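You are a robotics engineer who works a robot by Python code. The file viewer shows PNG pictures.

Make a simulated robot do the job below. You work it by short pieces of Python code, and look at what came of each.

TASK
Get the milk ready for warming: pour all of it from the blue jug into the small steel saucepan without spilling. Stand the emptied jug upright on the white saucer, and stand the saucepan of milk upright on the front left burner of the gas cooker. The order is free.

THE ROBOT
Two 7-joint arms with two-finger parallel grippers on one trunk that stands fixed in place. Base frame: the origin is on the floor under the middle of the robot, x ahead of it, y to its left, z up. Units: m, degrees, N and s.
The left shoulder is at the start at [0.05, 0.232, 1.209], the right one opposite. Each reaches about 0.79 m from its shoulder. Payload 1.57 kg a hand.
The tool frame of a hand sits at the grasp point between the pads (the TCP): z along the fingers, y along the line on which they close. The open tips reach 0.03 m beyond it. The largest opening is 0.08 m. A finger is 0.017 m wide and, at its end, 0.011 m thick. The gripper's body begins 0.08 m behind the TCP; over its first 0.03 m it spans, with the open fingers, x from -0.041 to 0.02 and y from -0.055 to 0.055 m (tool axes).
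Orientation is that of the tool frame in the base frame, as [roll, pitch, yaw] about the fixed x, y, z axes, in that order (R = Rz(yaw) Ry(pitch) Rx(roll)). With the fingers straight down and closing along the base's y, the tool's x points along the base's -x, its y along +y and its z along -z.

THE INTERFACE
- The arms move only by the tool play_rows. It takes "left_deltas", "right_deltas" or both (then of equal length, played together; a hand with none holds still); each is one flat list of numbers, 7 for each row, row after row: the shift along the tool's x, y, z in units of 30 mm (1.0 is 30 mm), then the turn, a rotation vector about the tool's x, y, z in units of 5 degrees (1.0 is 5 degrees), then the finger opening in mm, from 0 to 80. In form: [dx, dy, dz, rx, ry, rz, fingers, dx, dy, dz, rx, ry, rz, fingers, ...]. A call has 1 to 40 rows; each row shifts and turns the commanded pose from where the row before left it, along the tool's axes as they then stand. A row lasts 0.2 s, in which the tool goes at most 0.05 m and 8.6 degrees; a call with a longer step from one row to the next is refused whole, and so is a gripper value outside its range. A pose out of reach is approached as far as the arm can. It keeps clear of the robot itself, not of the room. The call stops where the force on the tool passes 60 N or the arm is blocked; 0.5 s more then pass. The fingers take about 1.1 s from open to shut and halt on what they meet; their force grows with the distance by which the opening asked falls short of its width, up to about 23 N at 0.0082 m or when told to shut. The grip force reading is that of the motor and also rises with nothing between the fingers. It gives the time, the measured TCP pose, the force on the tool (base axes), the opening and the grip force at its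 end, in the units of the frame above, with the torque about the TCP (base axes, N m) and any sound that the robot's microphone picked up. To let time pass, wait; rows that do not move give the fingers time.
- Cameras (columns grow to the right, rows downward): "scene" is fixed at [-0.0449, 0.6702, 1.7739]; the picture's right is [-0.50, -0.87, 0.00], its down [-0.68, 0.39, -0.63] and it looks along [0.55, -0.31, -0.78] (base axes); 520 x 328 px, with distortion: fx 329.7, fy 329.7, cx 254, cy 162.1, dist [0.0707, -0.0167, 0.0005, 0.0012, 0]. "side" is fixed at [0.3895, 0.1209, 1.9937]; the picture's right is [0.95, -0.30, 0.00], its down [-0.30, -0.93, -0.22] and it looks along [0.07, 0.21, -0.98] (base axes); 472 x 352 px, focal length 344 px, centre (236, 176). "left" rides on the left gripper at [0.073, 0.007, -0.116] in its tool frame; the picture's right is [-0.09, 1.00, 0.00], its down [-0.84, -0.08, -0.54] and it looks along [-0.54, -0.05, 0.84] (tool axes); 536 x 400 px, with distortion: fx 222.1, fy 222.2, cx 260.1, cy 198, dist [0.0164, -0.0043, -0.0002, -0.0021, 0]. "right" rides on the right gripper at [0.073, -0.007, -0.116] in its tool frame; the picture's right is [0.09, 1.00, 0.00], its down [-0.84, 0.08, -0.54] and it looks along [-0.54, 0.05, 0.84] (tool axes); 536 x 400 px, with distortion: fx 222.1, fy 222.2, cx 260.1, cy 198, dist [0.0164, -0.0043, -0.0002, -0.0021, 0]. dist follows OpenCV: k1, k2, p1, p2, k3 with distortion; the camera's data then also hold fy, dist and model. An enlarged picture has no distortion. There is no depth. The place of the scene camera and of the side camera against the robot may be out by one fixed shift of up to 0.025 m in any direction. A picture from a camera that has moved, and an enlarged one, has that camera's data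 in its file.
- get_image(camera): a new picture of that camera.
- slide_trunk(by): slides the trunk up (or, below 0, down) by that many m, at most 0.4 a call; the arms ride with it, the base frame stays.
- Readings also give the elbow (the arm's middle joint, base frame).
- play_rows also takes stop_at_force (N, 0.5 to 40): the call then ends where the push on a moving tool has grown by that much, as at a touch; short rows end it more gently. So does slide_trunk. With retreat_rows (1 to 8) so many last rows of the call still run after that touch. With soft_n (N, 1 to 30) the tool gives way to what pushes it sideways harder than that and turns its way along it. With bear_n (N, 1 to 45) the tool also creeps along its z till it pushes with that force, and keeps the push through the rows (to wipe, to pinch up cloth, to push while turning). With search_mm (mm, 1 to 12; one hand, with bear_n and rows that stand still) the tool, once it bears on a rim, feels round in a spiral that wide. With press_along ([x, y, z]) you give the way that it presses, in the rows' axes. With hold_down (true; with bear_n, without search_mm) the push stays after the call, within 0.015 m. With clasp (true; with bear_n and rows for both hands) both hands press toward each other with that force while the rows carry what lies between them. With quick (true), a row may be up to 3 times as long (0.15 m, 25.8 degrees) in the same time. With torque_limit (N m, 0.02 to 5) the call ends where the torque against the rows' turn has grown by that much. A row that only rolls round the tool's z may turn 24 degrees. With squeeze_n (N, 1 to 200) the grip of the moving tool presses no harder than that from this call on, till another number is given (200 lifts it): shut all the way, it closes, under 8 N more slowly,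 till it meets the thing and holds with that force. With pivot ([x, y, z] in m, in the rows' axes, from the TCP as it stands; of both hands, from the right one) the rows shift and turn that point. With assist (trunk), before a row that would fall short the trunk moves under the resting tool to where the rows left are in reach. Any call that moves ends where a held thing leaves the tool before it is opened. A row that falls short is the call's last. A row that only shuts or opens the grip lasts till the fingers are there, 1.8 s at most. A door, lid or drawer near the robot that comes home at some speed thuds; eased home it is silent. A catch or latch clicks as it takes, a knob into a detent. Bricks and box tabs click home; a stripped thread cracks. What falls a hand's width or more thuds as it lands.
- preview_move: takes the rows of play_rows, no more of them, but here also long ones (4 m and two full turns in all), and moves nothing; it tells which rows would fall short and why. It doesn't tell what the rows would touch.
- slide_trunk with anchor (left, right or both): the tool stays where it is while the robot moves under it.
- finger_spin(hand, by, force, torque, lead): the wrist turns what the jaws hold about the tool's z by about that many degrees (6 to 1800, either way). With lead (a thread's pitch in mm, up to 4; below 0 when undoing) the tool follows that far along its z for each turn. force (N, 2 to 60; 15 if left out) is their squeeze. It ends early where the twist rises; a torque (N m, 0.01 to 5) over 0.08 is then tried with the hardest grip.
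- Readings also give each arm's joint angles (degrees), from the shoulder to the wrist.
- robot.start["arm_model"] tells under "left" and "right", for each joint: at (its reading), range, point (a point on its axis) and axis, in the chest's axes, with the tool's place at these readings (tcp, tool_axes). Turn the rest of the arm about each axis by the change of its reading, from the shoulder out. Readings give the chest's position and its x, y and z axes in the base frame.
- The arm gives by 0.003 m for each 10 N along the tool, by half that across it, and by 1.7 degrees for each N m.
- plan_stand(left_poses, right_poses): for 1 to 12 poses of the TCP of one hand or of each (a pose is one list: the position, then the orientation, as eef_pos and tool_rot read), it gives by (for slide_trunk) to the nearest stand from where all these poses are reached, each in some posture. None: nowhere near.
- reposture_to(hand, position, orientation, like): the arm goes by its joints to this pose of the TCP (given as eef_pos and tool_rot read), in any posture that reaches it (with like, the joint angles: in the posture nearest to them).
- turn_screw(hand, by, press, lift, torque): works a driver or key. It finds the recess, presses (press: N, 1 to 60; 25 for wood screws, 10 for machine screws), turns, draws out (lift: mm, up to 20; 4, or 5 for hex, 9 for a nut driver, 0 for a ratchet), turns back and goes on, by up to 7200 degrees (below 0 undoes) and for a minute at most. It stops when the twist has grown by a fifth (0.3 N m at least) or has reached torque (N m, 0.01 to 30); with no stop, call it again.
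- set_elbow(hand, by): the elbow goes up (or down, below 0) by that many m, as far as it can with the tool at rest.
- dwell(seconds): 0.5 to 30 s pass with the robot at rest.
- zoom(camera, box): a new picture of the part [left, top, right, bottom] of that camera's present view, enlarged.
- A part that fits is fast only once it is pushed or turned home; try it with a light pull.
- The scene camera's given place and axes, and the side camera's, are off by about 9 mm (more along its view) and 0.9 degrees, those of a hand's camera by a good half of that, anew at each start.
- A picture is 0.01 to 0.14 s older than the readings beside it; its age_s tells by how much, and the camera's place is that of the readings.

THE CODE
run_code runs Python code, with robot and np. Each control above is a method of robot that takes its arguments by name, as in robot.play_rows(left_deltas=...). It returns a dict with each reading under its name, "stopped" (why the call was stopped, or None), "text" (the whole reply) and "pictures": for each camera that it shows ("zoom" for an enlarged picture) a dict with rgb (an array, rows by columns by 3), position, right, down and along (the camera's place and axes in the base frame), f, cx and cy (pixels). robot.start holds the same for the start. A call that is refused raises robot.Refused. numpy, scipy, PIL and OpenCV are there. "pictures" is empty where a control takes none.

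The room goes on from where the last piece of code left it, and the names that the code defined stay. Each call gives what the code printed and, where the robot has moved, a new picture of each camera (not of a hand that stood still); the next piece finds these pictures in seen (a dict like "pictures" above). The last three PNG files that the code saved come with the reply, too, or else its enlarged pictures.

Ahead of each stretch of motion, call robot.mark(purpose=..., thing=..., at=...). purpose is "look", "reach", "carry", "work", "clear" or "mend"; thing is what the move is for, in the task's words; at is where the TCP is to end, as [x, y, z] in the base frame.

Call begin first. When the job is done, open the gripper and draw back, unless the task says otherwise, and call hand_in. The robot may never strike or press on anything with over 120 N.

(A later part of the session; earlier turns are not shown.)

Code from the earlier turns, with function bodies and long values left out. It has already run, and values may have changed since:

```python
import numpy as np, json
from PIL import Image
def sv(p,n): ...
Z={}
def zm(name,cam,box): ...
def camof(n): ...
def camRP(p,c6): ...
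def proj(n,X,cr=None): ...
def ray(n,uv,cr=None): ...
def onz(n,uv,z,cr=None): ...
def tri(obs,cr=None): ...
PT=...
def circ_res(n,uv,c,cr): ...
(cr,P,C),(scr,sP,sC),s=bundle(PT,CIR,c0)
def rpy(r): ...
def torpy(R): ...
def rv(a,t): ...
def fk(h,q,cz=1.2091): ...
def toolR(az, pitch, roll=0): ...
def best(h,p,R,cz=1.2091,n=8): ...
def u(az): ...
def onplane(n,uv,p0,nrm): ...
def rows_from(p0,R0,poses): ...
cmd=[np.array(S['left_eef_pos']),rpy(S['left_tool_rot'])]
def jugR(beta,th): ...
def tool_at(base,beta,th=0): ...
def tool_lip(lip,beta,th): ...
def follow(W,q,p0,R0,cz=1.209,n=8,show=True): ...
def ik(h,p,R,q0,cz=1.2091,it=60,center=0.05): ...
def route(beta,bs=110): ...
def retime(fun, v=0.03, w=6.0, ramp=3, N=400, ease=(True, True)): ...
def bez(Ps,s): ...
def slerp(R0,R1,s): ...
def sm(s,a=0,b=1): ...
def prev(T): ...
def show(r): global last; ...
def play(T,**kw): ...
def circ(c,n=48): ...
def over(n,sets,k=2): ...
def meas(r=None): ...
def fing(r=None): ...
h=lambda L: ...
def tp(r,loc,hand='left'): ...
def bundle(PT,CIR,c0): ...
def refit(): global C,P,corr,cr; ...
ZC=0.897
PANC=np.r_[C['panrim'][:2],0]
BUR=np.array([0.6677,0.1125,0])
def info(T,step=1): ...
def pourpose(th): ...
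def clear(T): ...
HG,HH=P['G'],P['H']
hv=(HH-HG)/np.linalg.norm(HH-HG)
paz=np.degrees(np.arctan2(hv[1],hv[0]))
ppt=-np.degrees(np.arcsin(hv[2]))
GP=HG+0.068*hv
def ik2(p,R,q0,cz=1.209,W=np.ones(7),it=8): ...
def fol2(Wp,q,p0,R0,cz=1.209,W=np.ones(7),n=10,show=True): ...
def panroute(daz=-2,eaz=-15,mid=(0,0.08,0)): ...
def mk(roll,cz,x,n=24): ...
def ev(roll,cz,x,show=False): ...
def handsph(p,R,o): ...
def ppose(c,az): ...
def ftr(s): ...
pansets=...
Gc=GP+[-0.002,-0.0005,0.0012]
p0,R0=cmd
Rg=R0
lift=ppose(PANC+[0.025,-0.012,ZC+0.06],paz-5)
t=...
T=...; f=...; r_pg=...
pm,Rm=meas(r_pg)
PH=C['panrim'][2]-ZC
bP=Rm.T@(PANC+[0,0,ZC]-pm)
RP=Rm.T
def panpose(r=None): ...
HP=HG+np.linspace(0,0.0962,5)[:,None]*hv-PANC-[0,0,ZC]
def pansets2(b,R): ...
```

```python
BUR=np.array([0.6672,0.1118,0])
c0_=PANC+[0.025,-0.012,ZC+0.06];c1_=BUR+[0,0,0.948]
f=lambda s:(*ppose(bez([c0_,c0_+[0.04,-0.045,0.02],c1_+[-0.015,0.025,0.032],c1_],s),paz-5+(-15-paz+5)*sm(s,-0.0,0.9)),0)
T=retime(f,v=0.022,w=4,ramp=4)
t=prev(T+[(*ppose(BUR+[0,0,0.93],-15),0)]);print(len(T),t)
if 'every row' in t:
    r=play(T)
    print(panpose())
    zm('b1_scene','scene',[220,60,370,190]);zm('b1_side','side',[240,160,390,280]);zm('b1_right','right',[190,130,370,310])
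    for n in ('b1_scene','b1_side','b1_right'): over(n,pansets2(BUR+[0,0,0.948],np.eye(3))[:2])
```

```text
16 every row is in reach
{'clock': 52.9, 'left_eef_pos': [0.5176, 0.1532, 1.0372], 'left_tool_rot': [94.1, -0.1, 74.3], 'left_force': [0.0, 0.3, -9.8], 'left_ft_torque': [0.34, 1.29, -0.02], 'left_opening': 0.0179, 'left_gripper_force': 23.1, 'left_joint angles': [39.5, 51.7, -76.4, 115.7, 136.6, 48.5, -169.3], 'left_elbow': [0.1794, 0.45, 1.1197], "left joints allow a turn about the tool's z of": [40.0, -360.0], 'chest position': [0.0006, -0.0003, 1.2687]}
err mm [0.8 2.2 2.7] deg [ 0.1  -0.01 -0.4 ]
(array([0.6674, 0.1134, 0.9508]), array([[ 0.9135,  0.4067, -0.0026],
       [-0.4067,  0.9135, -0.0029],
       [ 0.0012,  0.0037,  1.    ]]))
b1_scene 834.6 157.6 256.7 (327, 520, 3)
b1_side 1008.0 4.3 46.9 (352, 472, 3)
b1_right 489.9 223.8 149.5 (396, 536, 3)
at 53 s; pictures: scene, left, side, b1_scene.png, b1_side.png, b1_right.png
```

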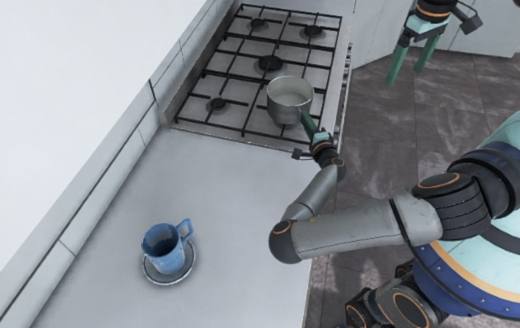

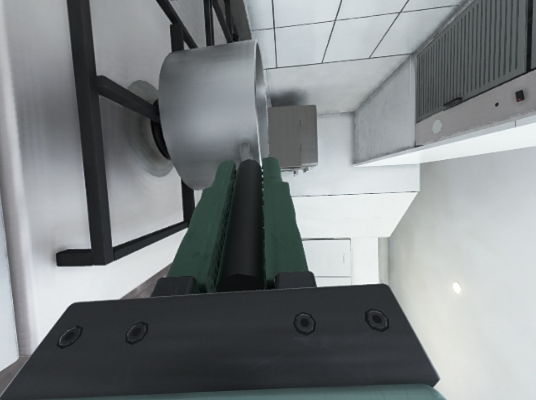

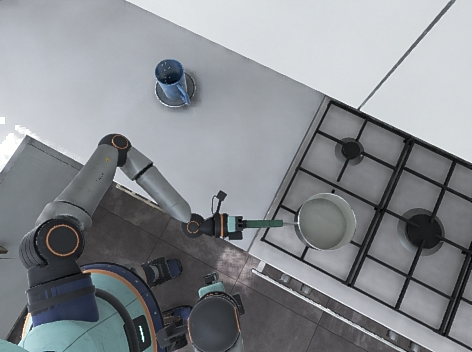

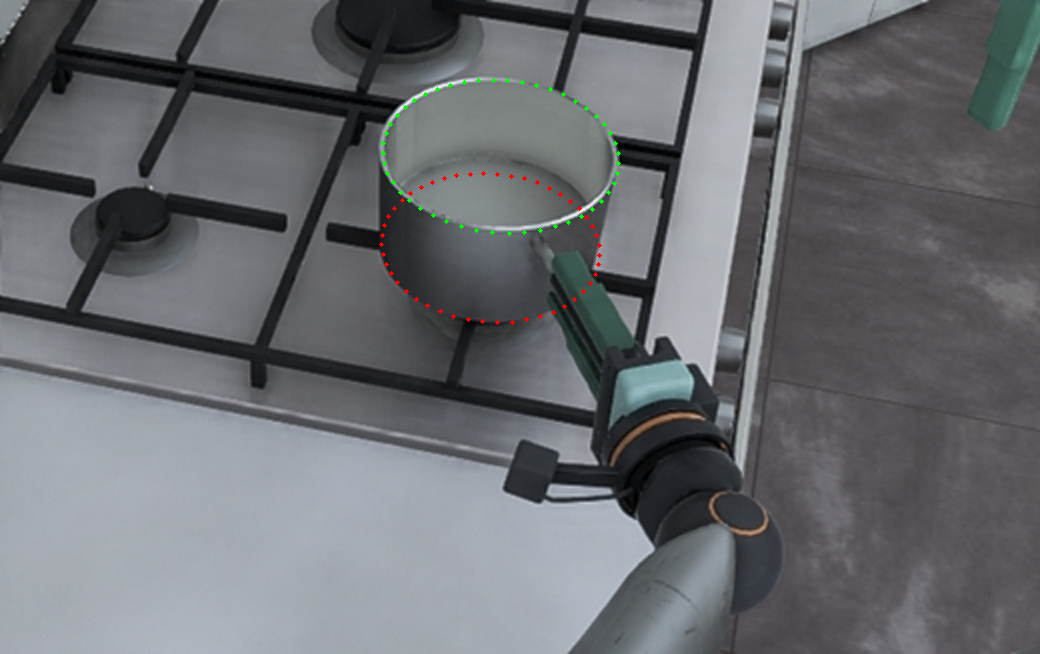

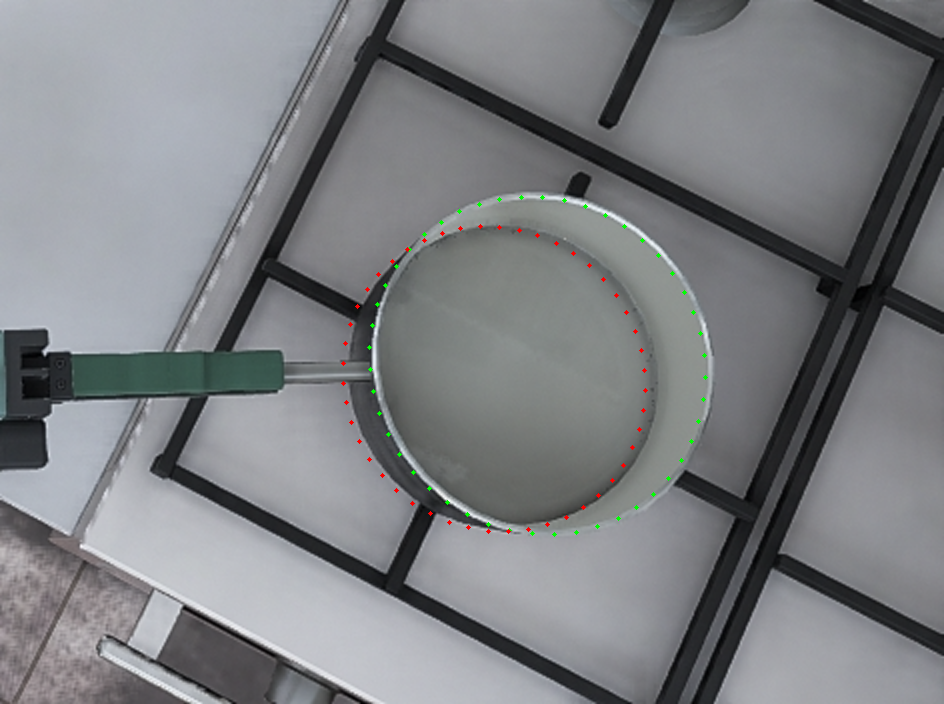

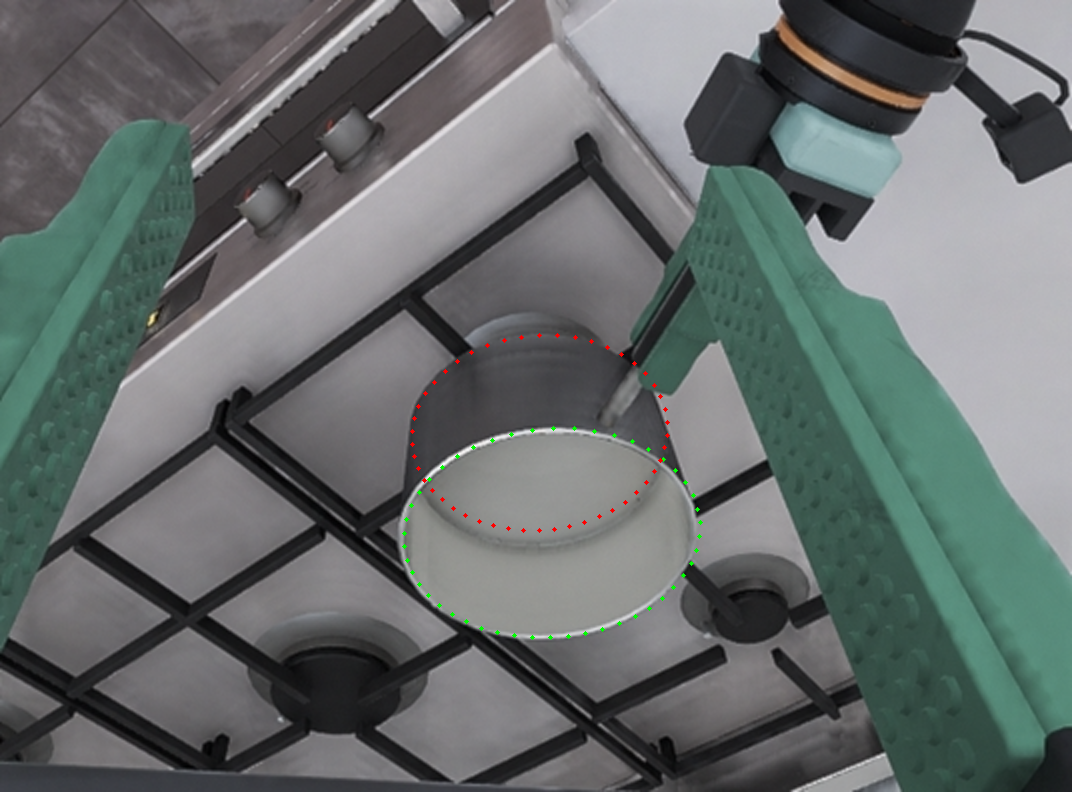

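```python
p0,R0=cmd
dz=np.cumsum([0.002,0.003,0.002]+[0.0014]*9)
T=[(p0-[0,0,d],R0,0) for d in dz]
r=play(T,stop_at_force=6.0)
print(panpose()[0])
zm('b2_left','left',[60,10,300,230])
```

```text
clock: 54.6
left_eef_pos: [0.5164, 0.152, 1.03]
left_tool_rot: [92.9, 0.1, 74.3]
left_force: [-1.1, -0.1, -3.2]
left_ft_torque: [0.3, 0.78, 0.04]
left_opening: 0.0177
left_gripper_force: 22.8
left_joint angles: [38.0, 51.1, -76.3, 113.9, 132.3, 48.1, -166.2]
left_elbow: [0.1767, 0.4515, 1.1154]
right_eef_pos: [0.3466, 0.0306, 1.2964]
right_tool_rot: [180.0, 0.0, 180.0]
right_force: [0.6, -0.3, -0.2]
right_ft_torque: [-0.01, 0.02, -0.02]
right_opening: 0.0799
right_gripper_force: 0.1
right_joint angles: [119.9, 5.1, -78.9, 82.7, -61.0, 105.7, -95.3]
right_elbow: [0.3022, -0.2388, 1.418]
left joints allow a turn about the tool's z of: [40.0, -360.0]
trunk travel left (down, up): [-0.437, 0.005]
chest position: [0.0005, -0.0005, 1.2684]
chest axes: [[1.0, 0.0, -0.0003], [0.0, 1.0, 0.0001], [0.0003, -0.0001, 1.0]]
stopped in row 6 (left hand): the force on the tool changed by as much as was asked; the commanded pose now lies on the row's line, as far along as the tool got
err mm [0. 0. 0.] deg [0. 0. 0.]
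[0.6679 0.1114 0.9468]
b2_left 402.8 410.3 337.5 (396, 536, 3)
at 55 s; pictures: scene, left, side, b2_left.png
```

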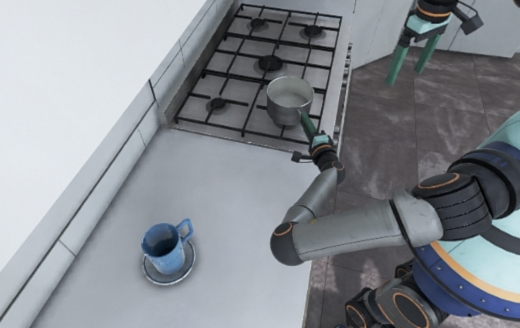

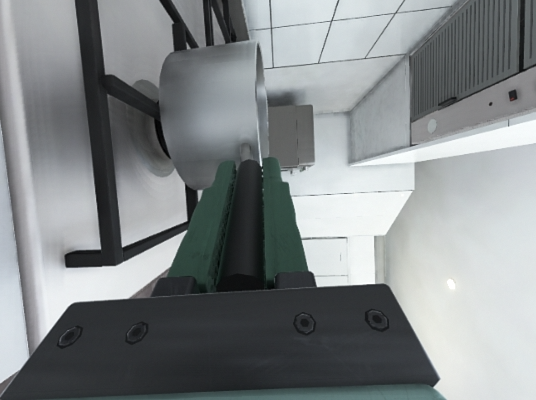

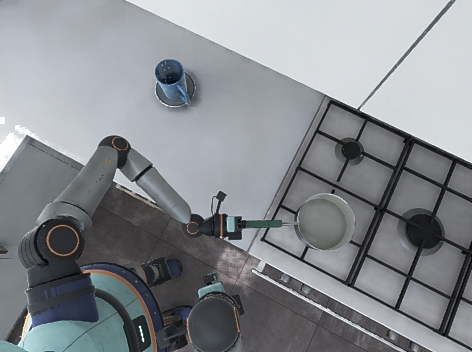

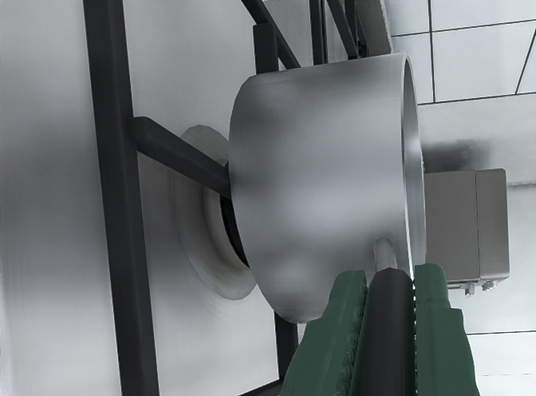

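```python
cmd[:]=[np.array([p0[0],p0[1],cmd[0][2]]),R0]
pa,Ra=cmd
Rb=rv(u(75),np.radians(1.0))@Ra
r=play([(pa+[0,0,0.0005],slerp(Ra,Rb,0.5),0),(pa+[0,0,0.001],Rb,0)])
print(panpose())
if not r['stopped'] and r['left_force'][2]>-5:
    back=cmd[0]-0.075*u(-15)+0.085*u(75)+[0,0,0.03]
    robot.mark(purpose='clear',thing='small steel saucepan',at=back.tolist())
    r=play([(cmd[0],cmd[1],50)])
    zm('b3_left','left',[60,10,340,300])
```

```text
{'clock': 55.4, 'left_eef_pos': [0.5178, 0.1526, 1.0317], 'left_tool_rot': [93.9, 0.2, 74.8], 'left_force': [0.9, 1.2, -1.5], 'left_ft_torque': [0.01, 0.52, 0.02], 'left_opening': 0.0177, 'left_gripper_force': 23.1, 'left_joint angles': [40.4, 51.2, -78.4, 114.5, 135.1, 49.4, -167.0], 'left_elbow': [0.1834, 0.4495, 1.1211], "left joints allow a turn about the tool's z of": [40.0, -360.0], 'chest position': [0.0006, -0.0005, 1.2684]}
err mm [1.  1.6 0.7] deg [-0.5  -1.09  0.1 ]
(array([0.6682, 0.1136, 0.9458]), array([[ 0.9171,  0.3987, -0.0046],
       [-0.3987,  0.9171,  0.0031],
       [ 0.0054, -0.001 ,  1.    ]]))
{'clock': 57.2, 'left_eef_pos': [0.5183, 0.1525, 1.0292], 'left_tool_rot': [95.0, 0.3, 74.6], 'left_force': [0.8, -0.4, 0.2], 'left_mean force': [-0.09, -0.17, -0.45], 'left_ft_torque': [-0.01, 0.01, 0.02], 'left_opening': 0.0498, 'left_gripper_force': 0.2, 'left_joint angles': [40.6, 51.3, -78.4, 114.5, 136.6, 49.1, -167.7], 'left_elbow': [0.1825, 0.4507, 1.1215], "left joints allow a turn about the tool's z of": [40.0, -360.0], 'chest position': [0.0002, -0.0004, 1.2684]}
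err mm [ 1.5  1.5 -1.8] deg [-0.31 -0.   -0.1 ]
b3_left 305.3 348.4 255.8 (396, 536, 3)
at 57 s; pictures: scene, left, side, b3_left.png
```

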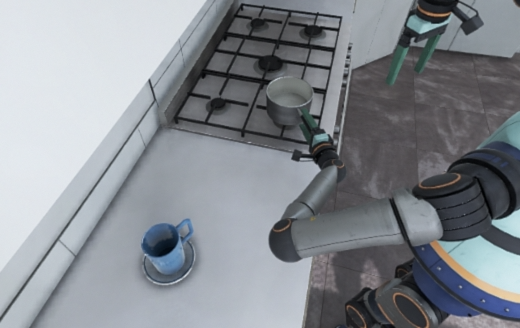

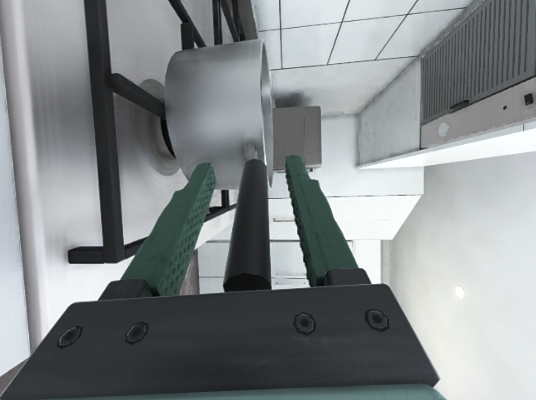

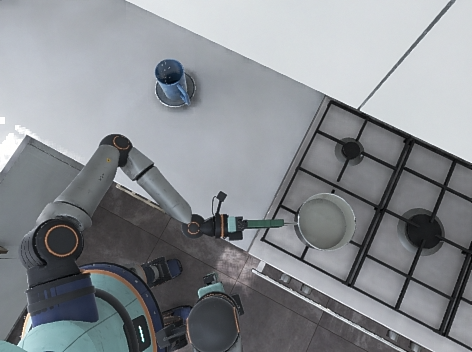

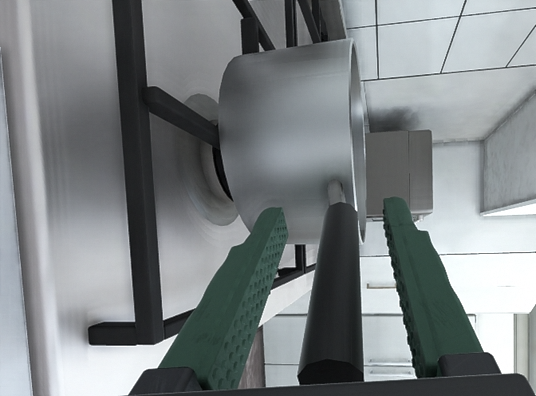

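```python
p0,R0=cmd
back=p0-0.095*u(-15)+0.125*u(75)+[0,0,0.02]
f=lambda s:(bez([p0,p0-0.04*u(-15)+0.07*u(75)+[0,0,0.004],back],s),R0,50+30*sm(s,0.2,1))
T=retime(f,v=0.032,w=5,ramp=3)
t=prev(T);print(len(T),t)
if 'every row' in t:
    robot.mark(purpose='clear',thing='small steel saucepan',at=back.tolist())
    r=play(T)
    zm('e_scene','scene',[120,50,360,300])
    zm('e_side','side',[240,160,390,280]);over('e_side',pansets2(BUR+[0,0,0.943],np.eye(3))[:2])
    zm('e2_side','side',[135,45,215,120])
```

```text
8 every row is in reach
{'clock': 59.1, 'left_eef_pos': [0.4561, 0.2984, 1.048], 'left_tool_rot': [95.1, -0.1, 74.5], 'left_force': [0.0, 0.0, -0.2], 'left_ft_torque': [0.01, -0.02, 0.01], 'left_opening': 0.0798, 'left_gripper_force': 0.1, 'left_joint angles': [31.5, 82.8, -75.4, 122.7, 113.7, 40.4, -135.6], 'left_elbow': [0.0861, 0.522, 1.2202], "left joints allow a turn about the tool's z of": [30.0, -310.0], 'chest position': [0.0001, -0.0004, 1.2684]}
err mm [-1.3  2.1 -3. ] deg [ 0.11 -0.01 -0.2 ]
e_scene 436.1 278.1 147.2 (327, 520, 3)
e_side 1008.0 4.3 46.9 (352, 472, 3)
e2_side 1612.8 522.3 614.8 (352, 472, 3)
at 59 s; pictures: scene, left, side, e_scene.png, e_side.png, e2_side.png
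```

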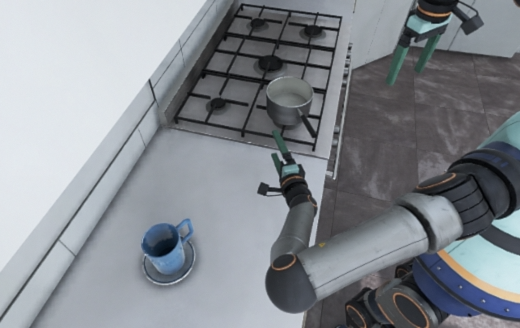

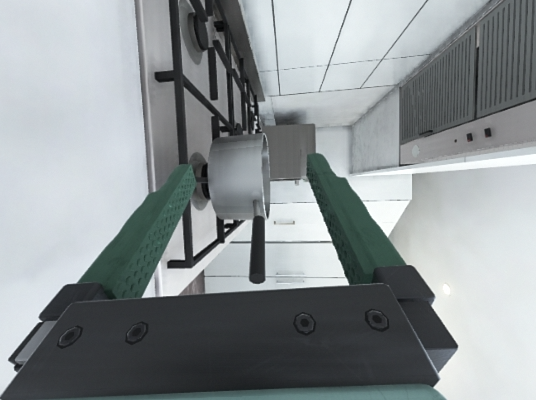

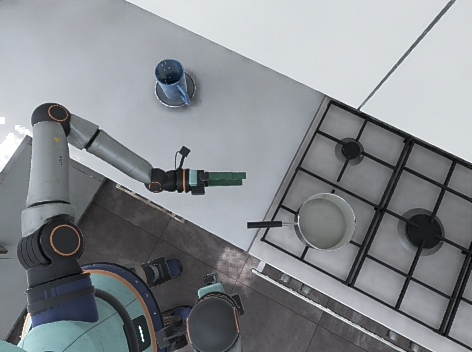

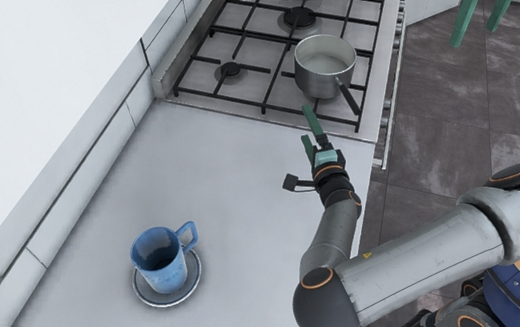

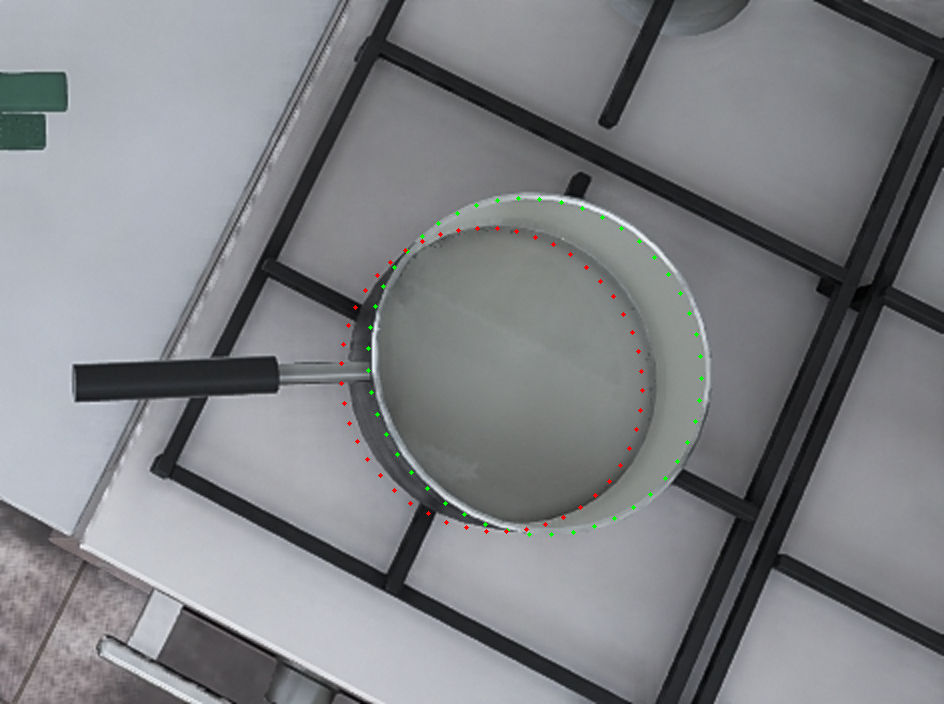

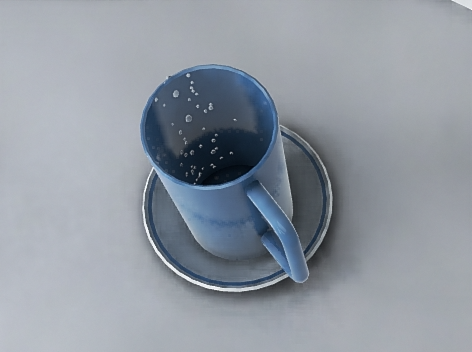

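Request:
hand_in()

```text
Handed in.
```

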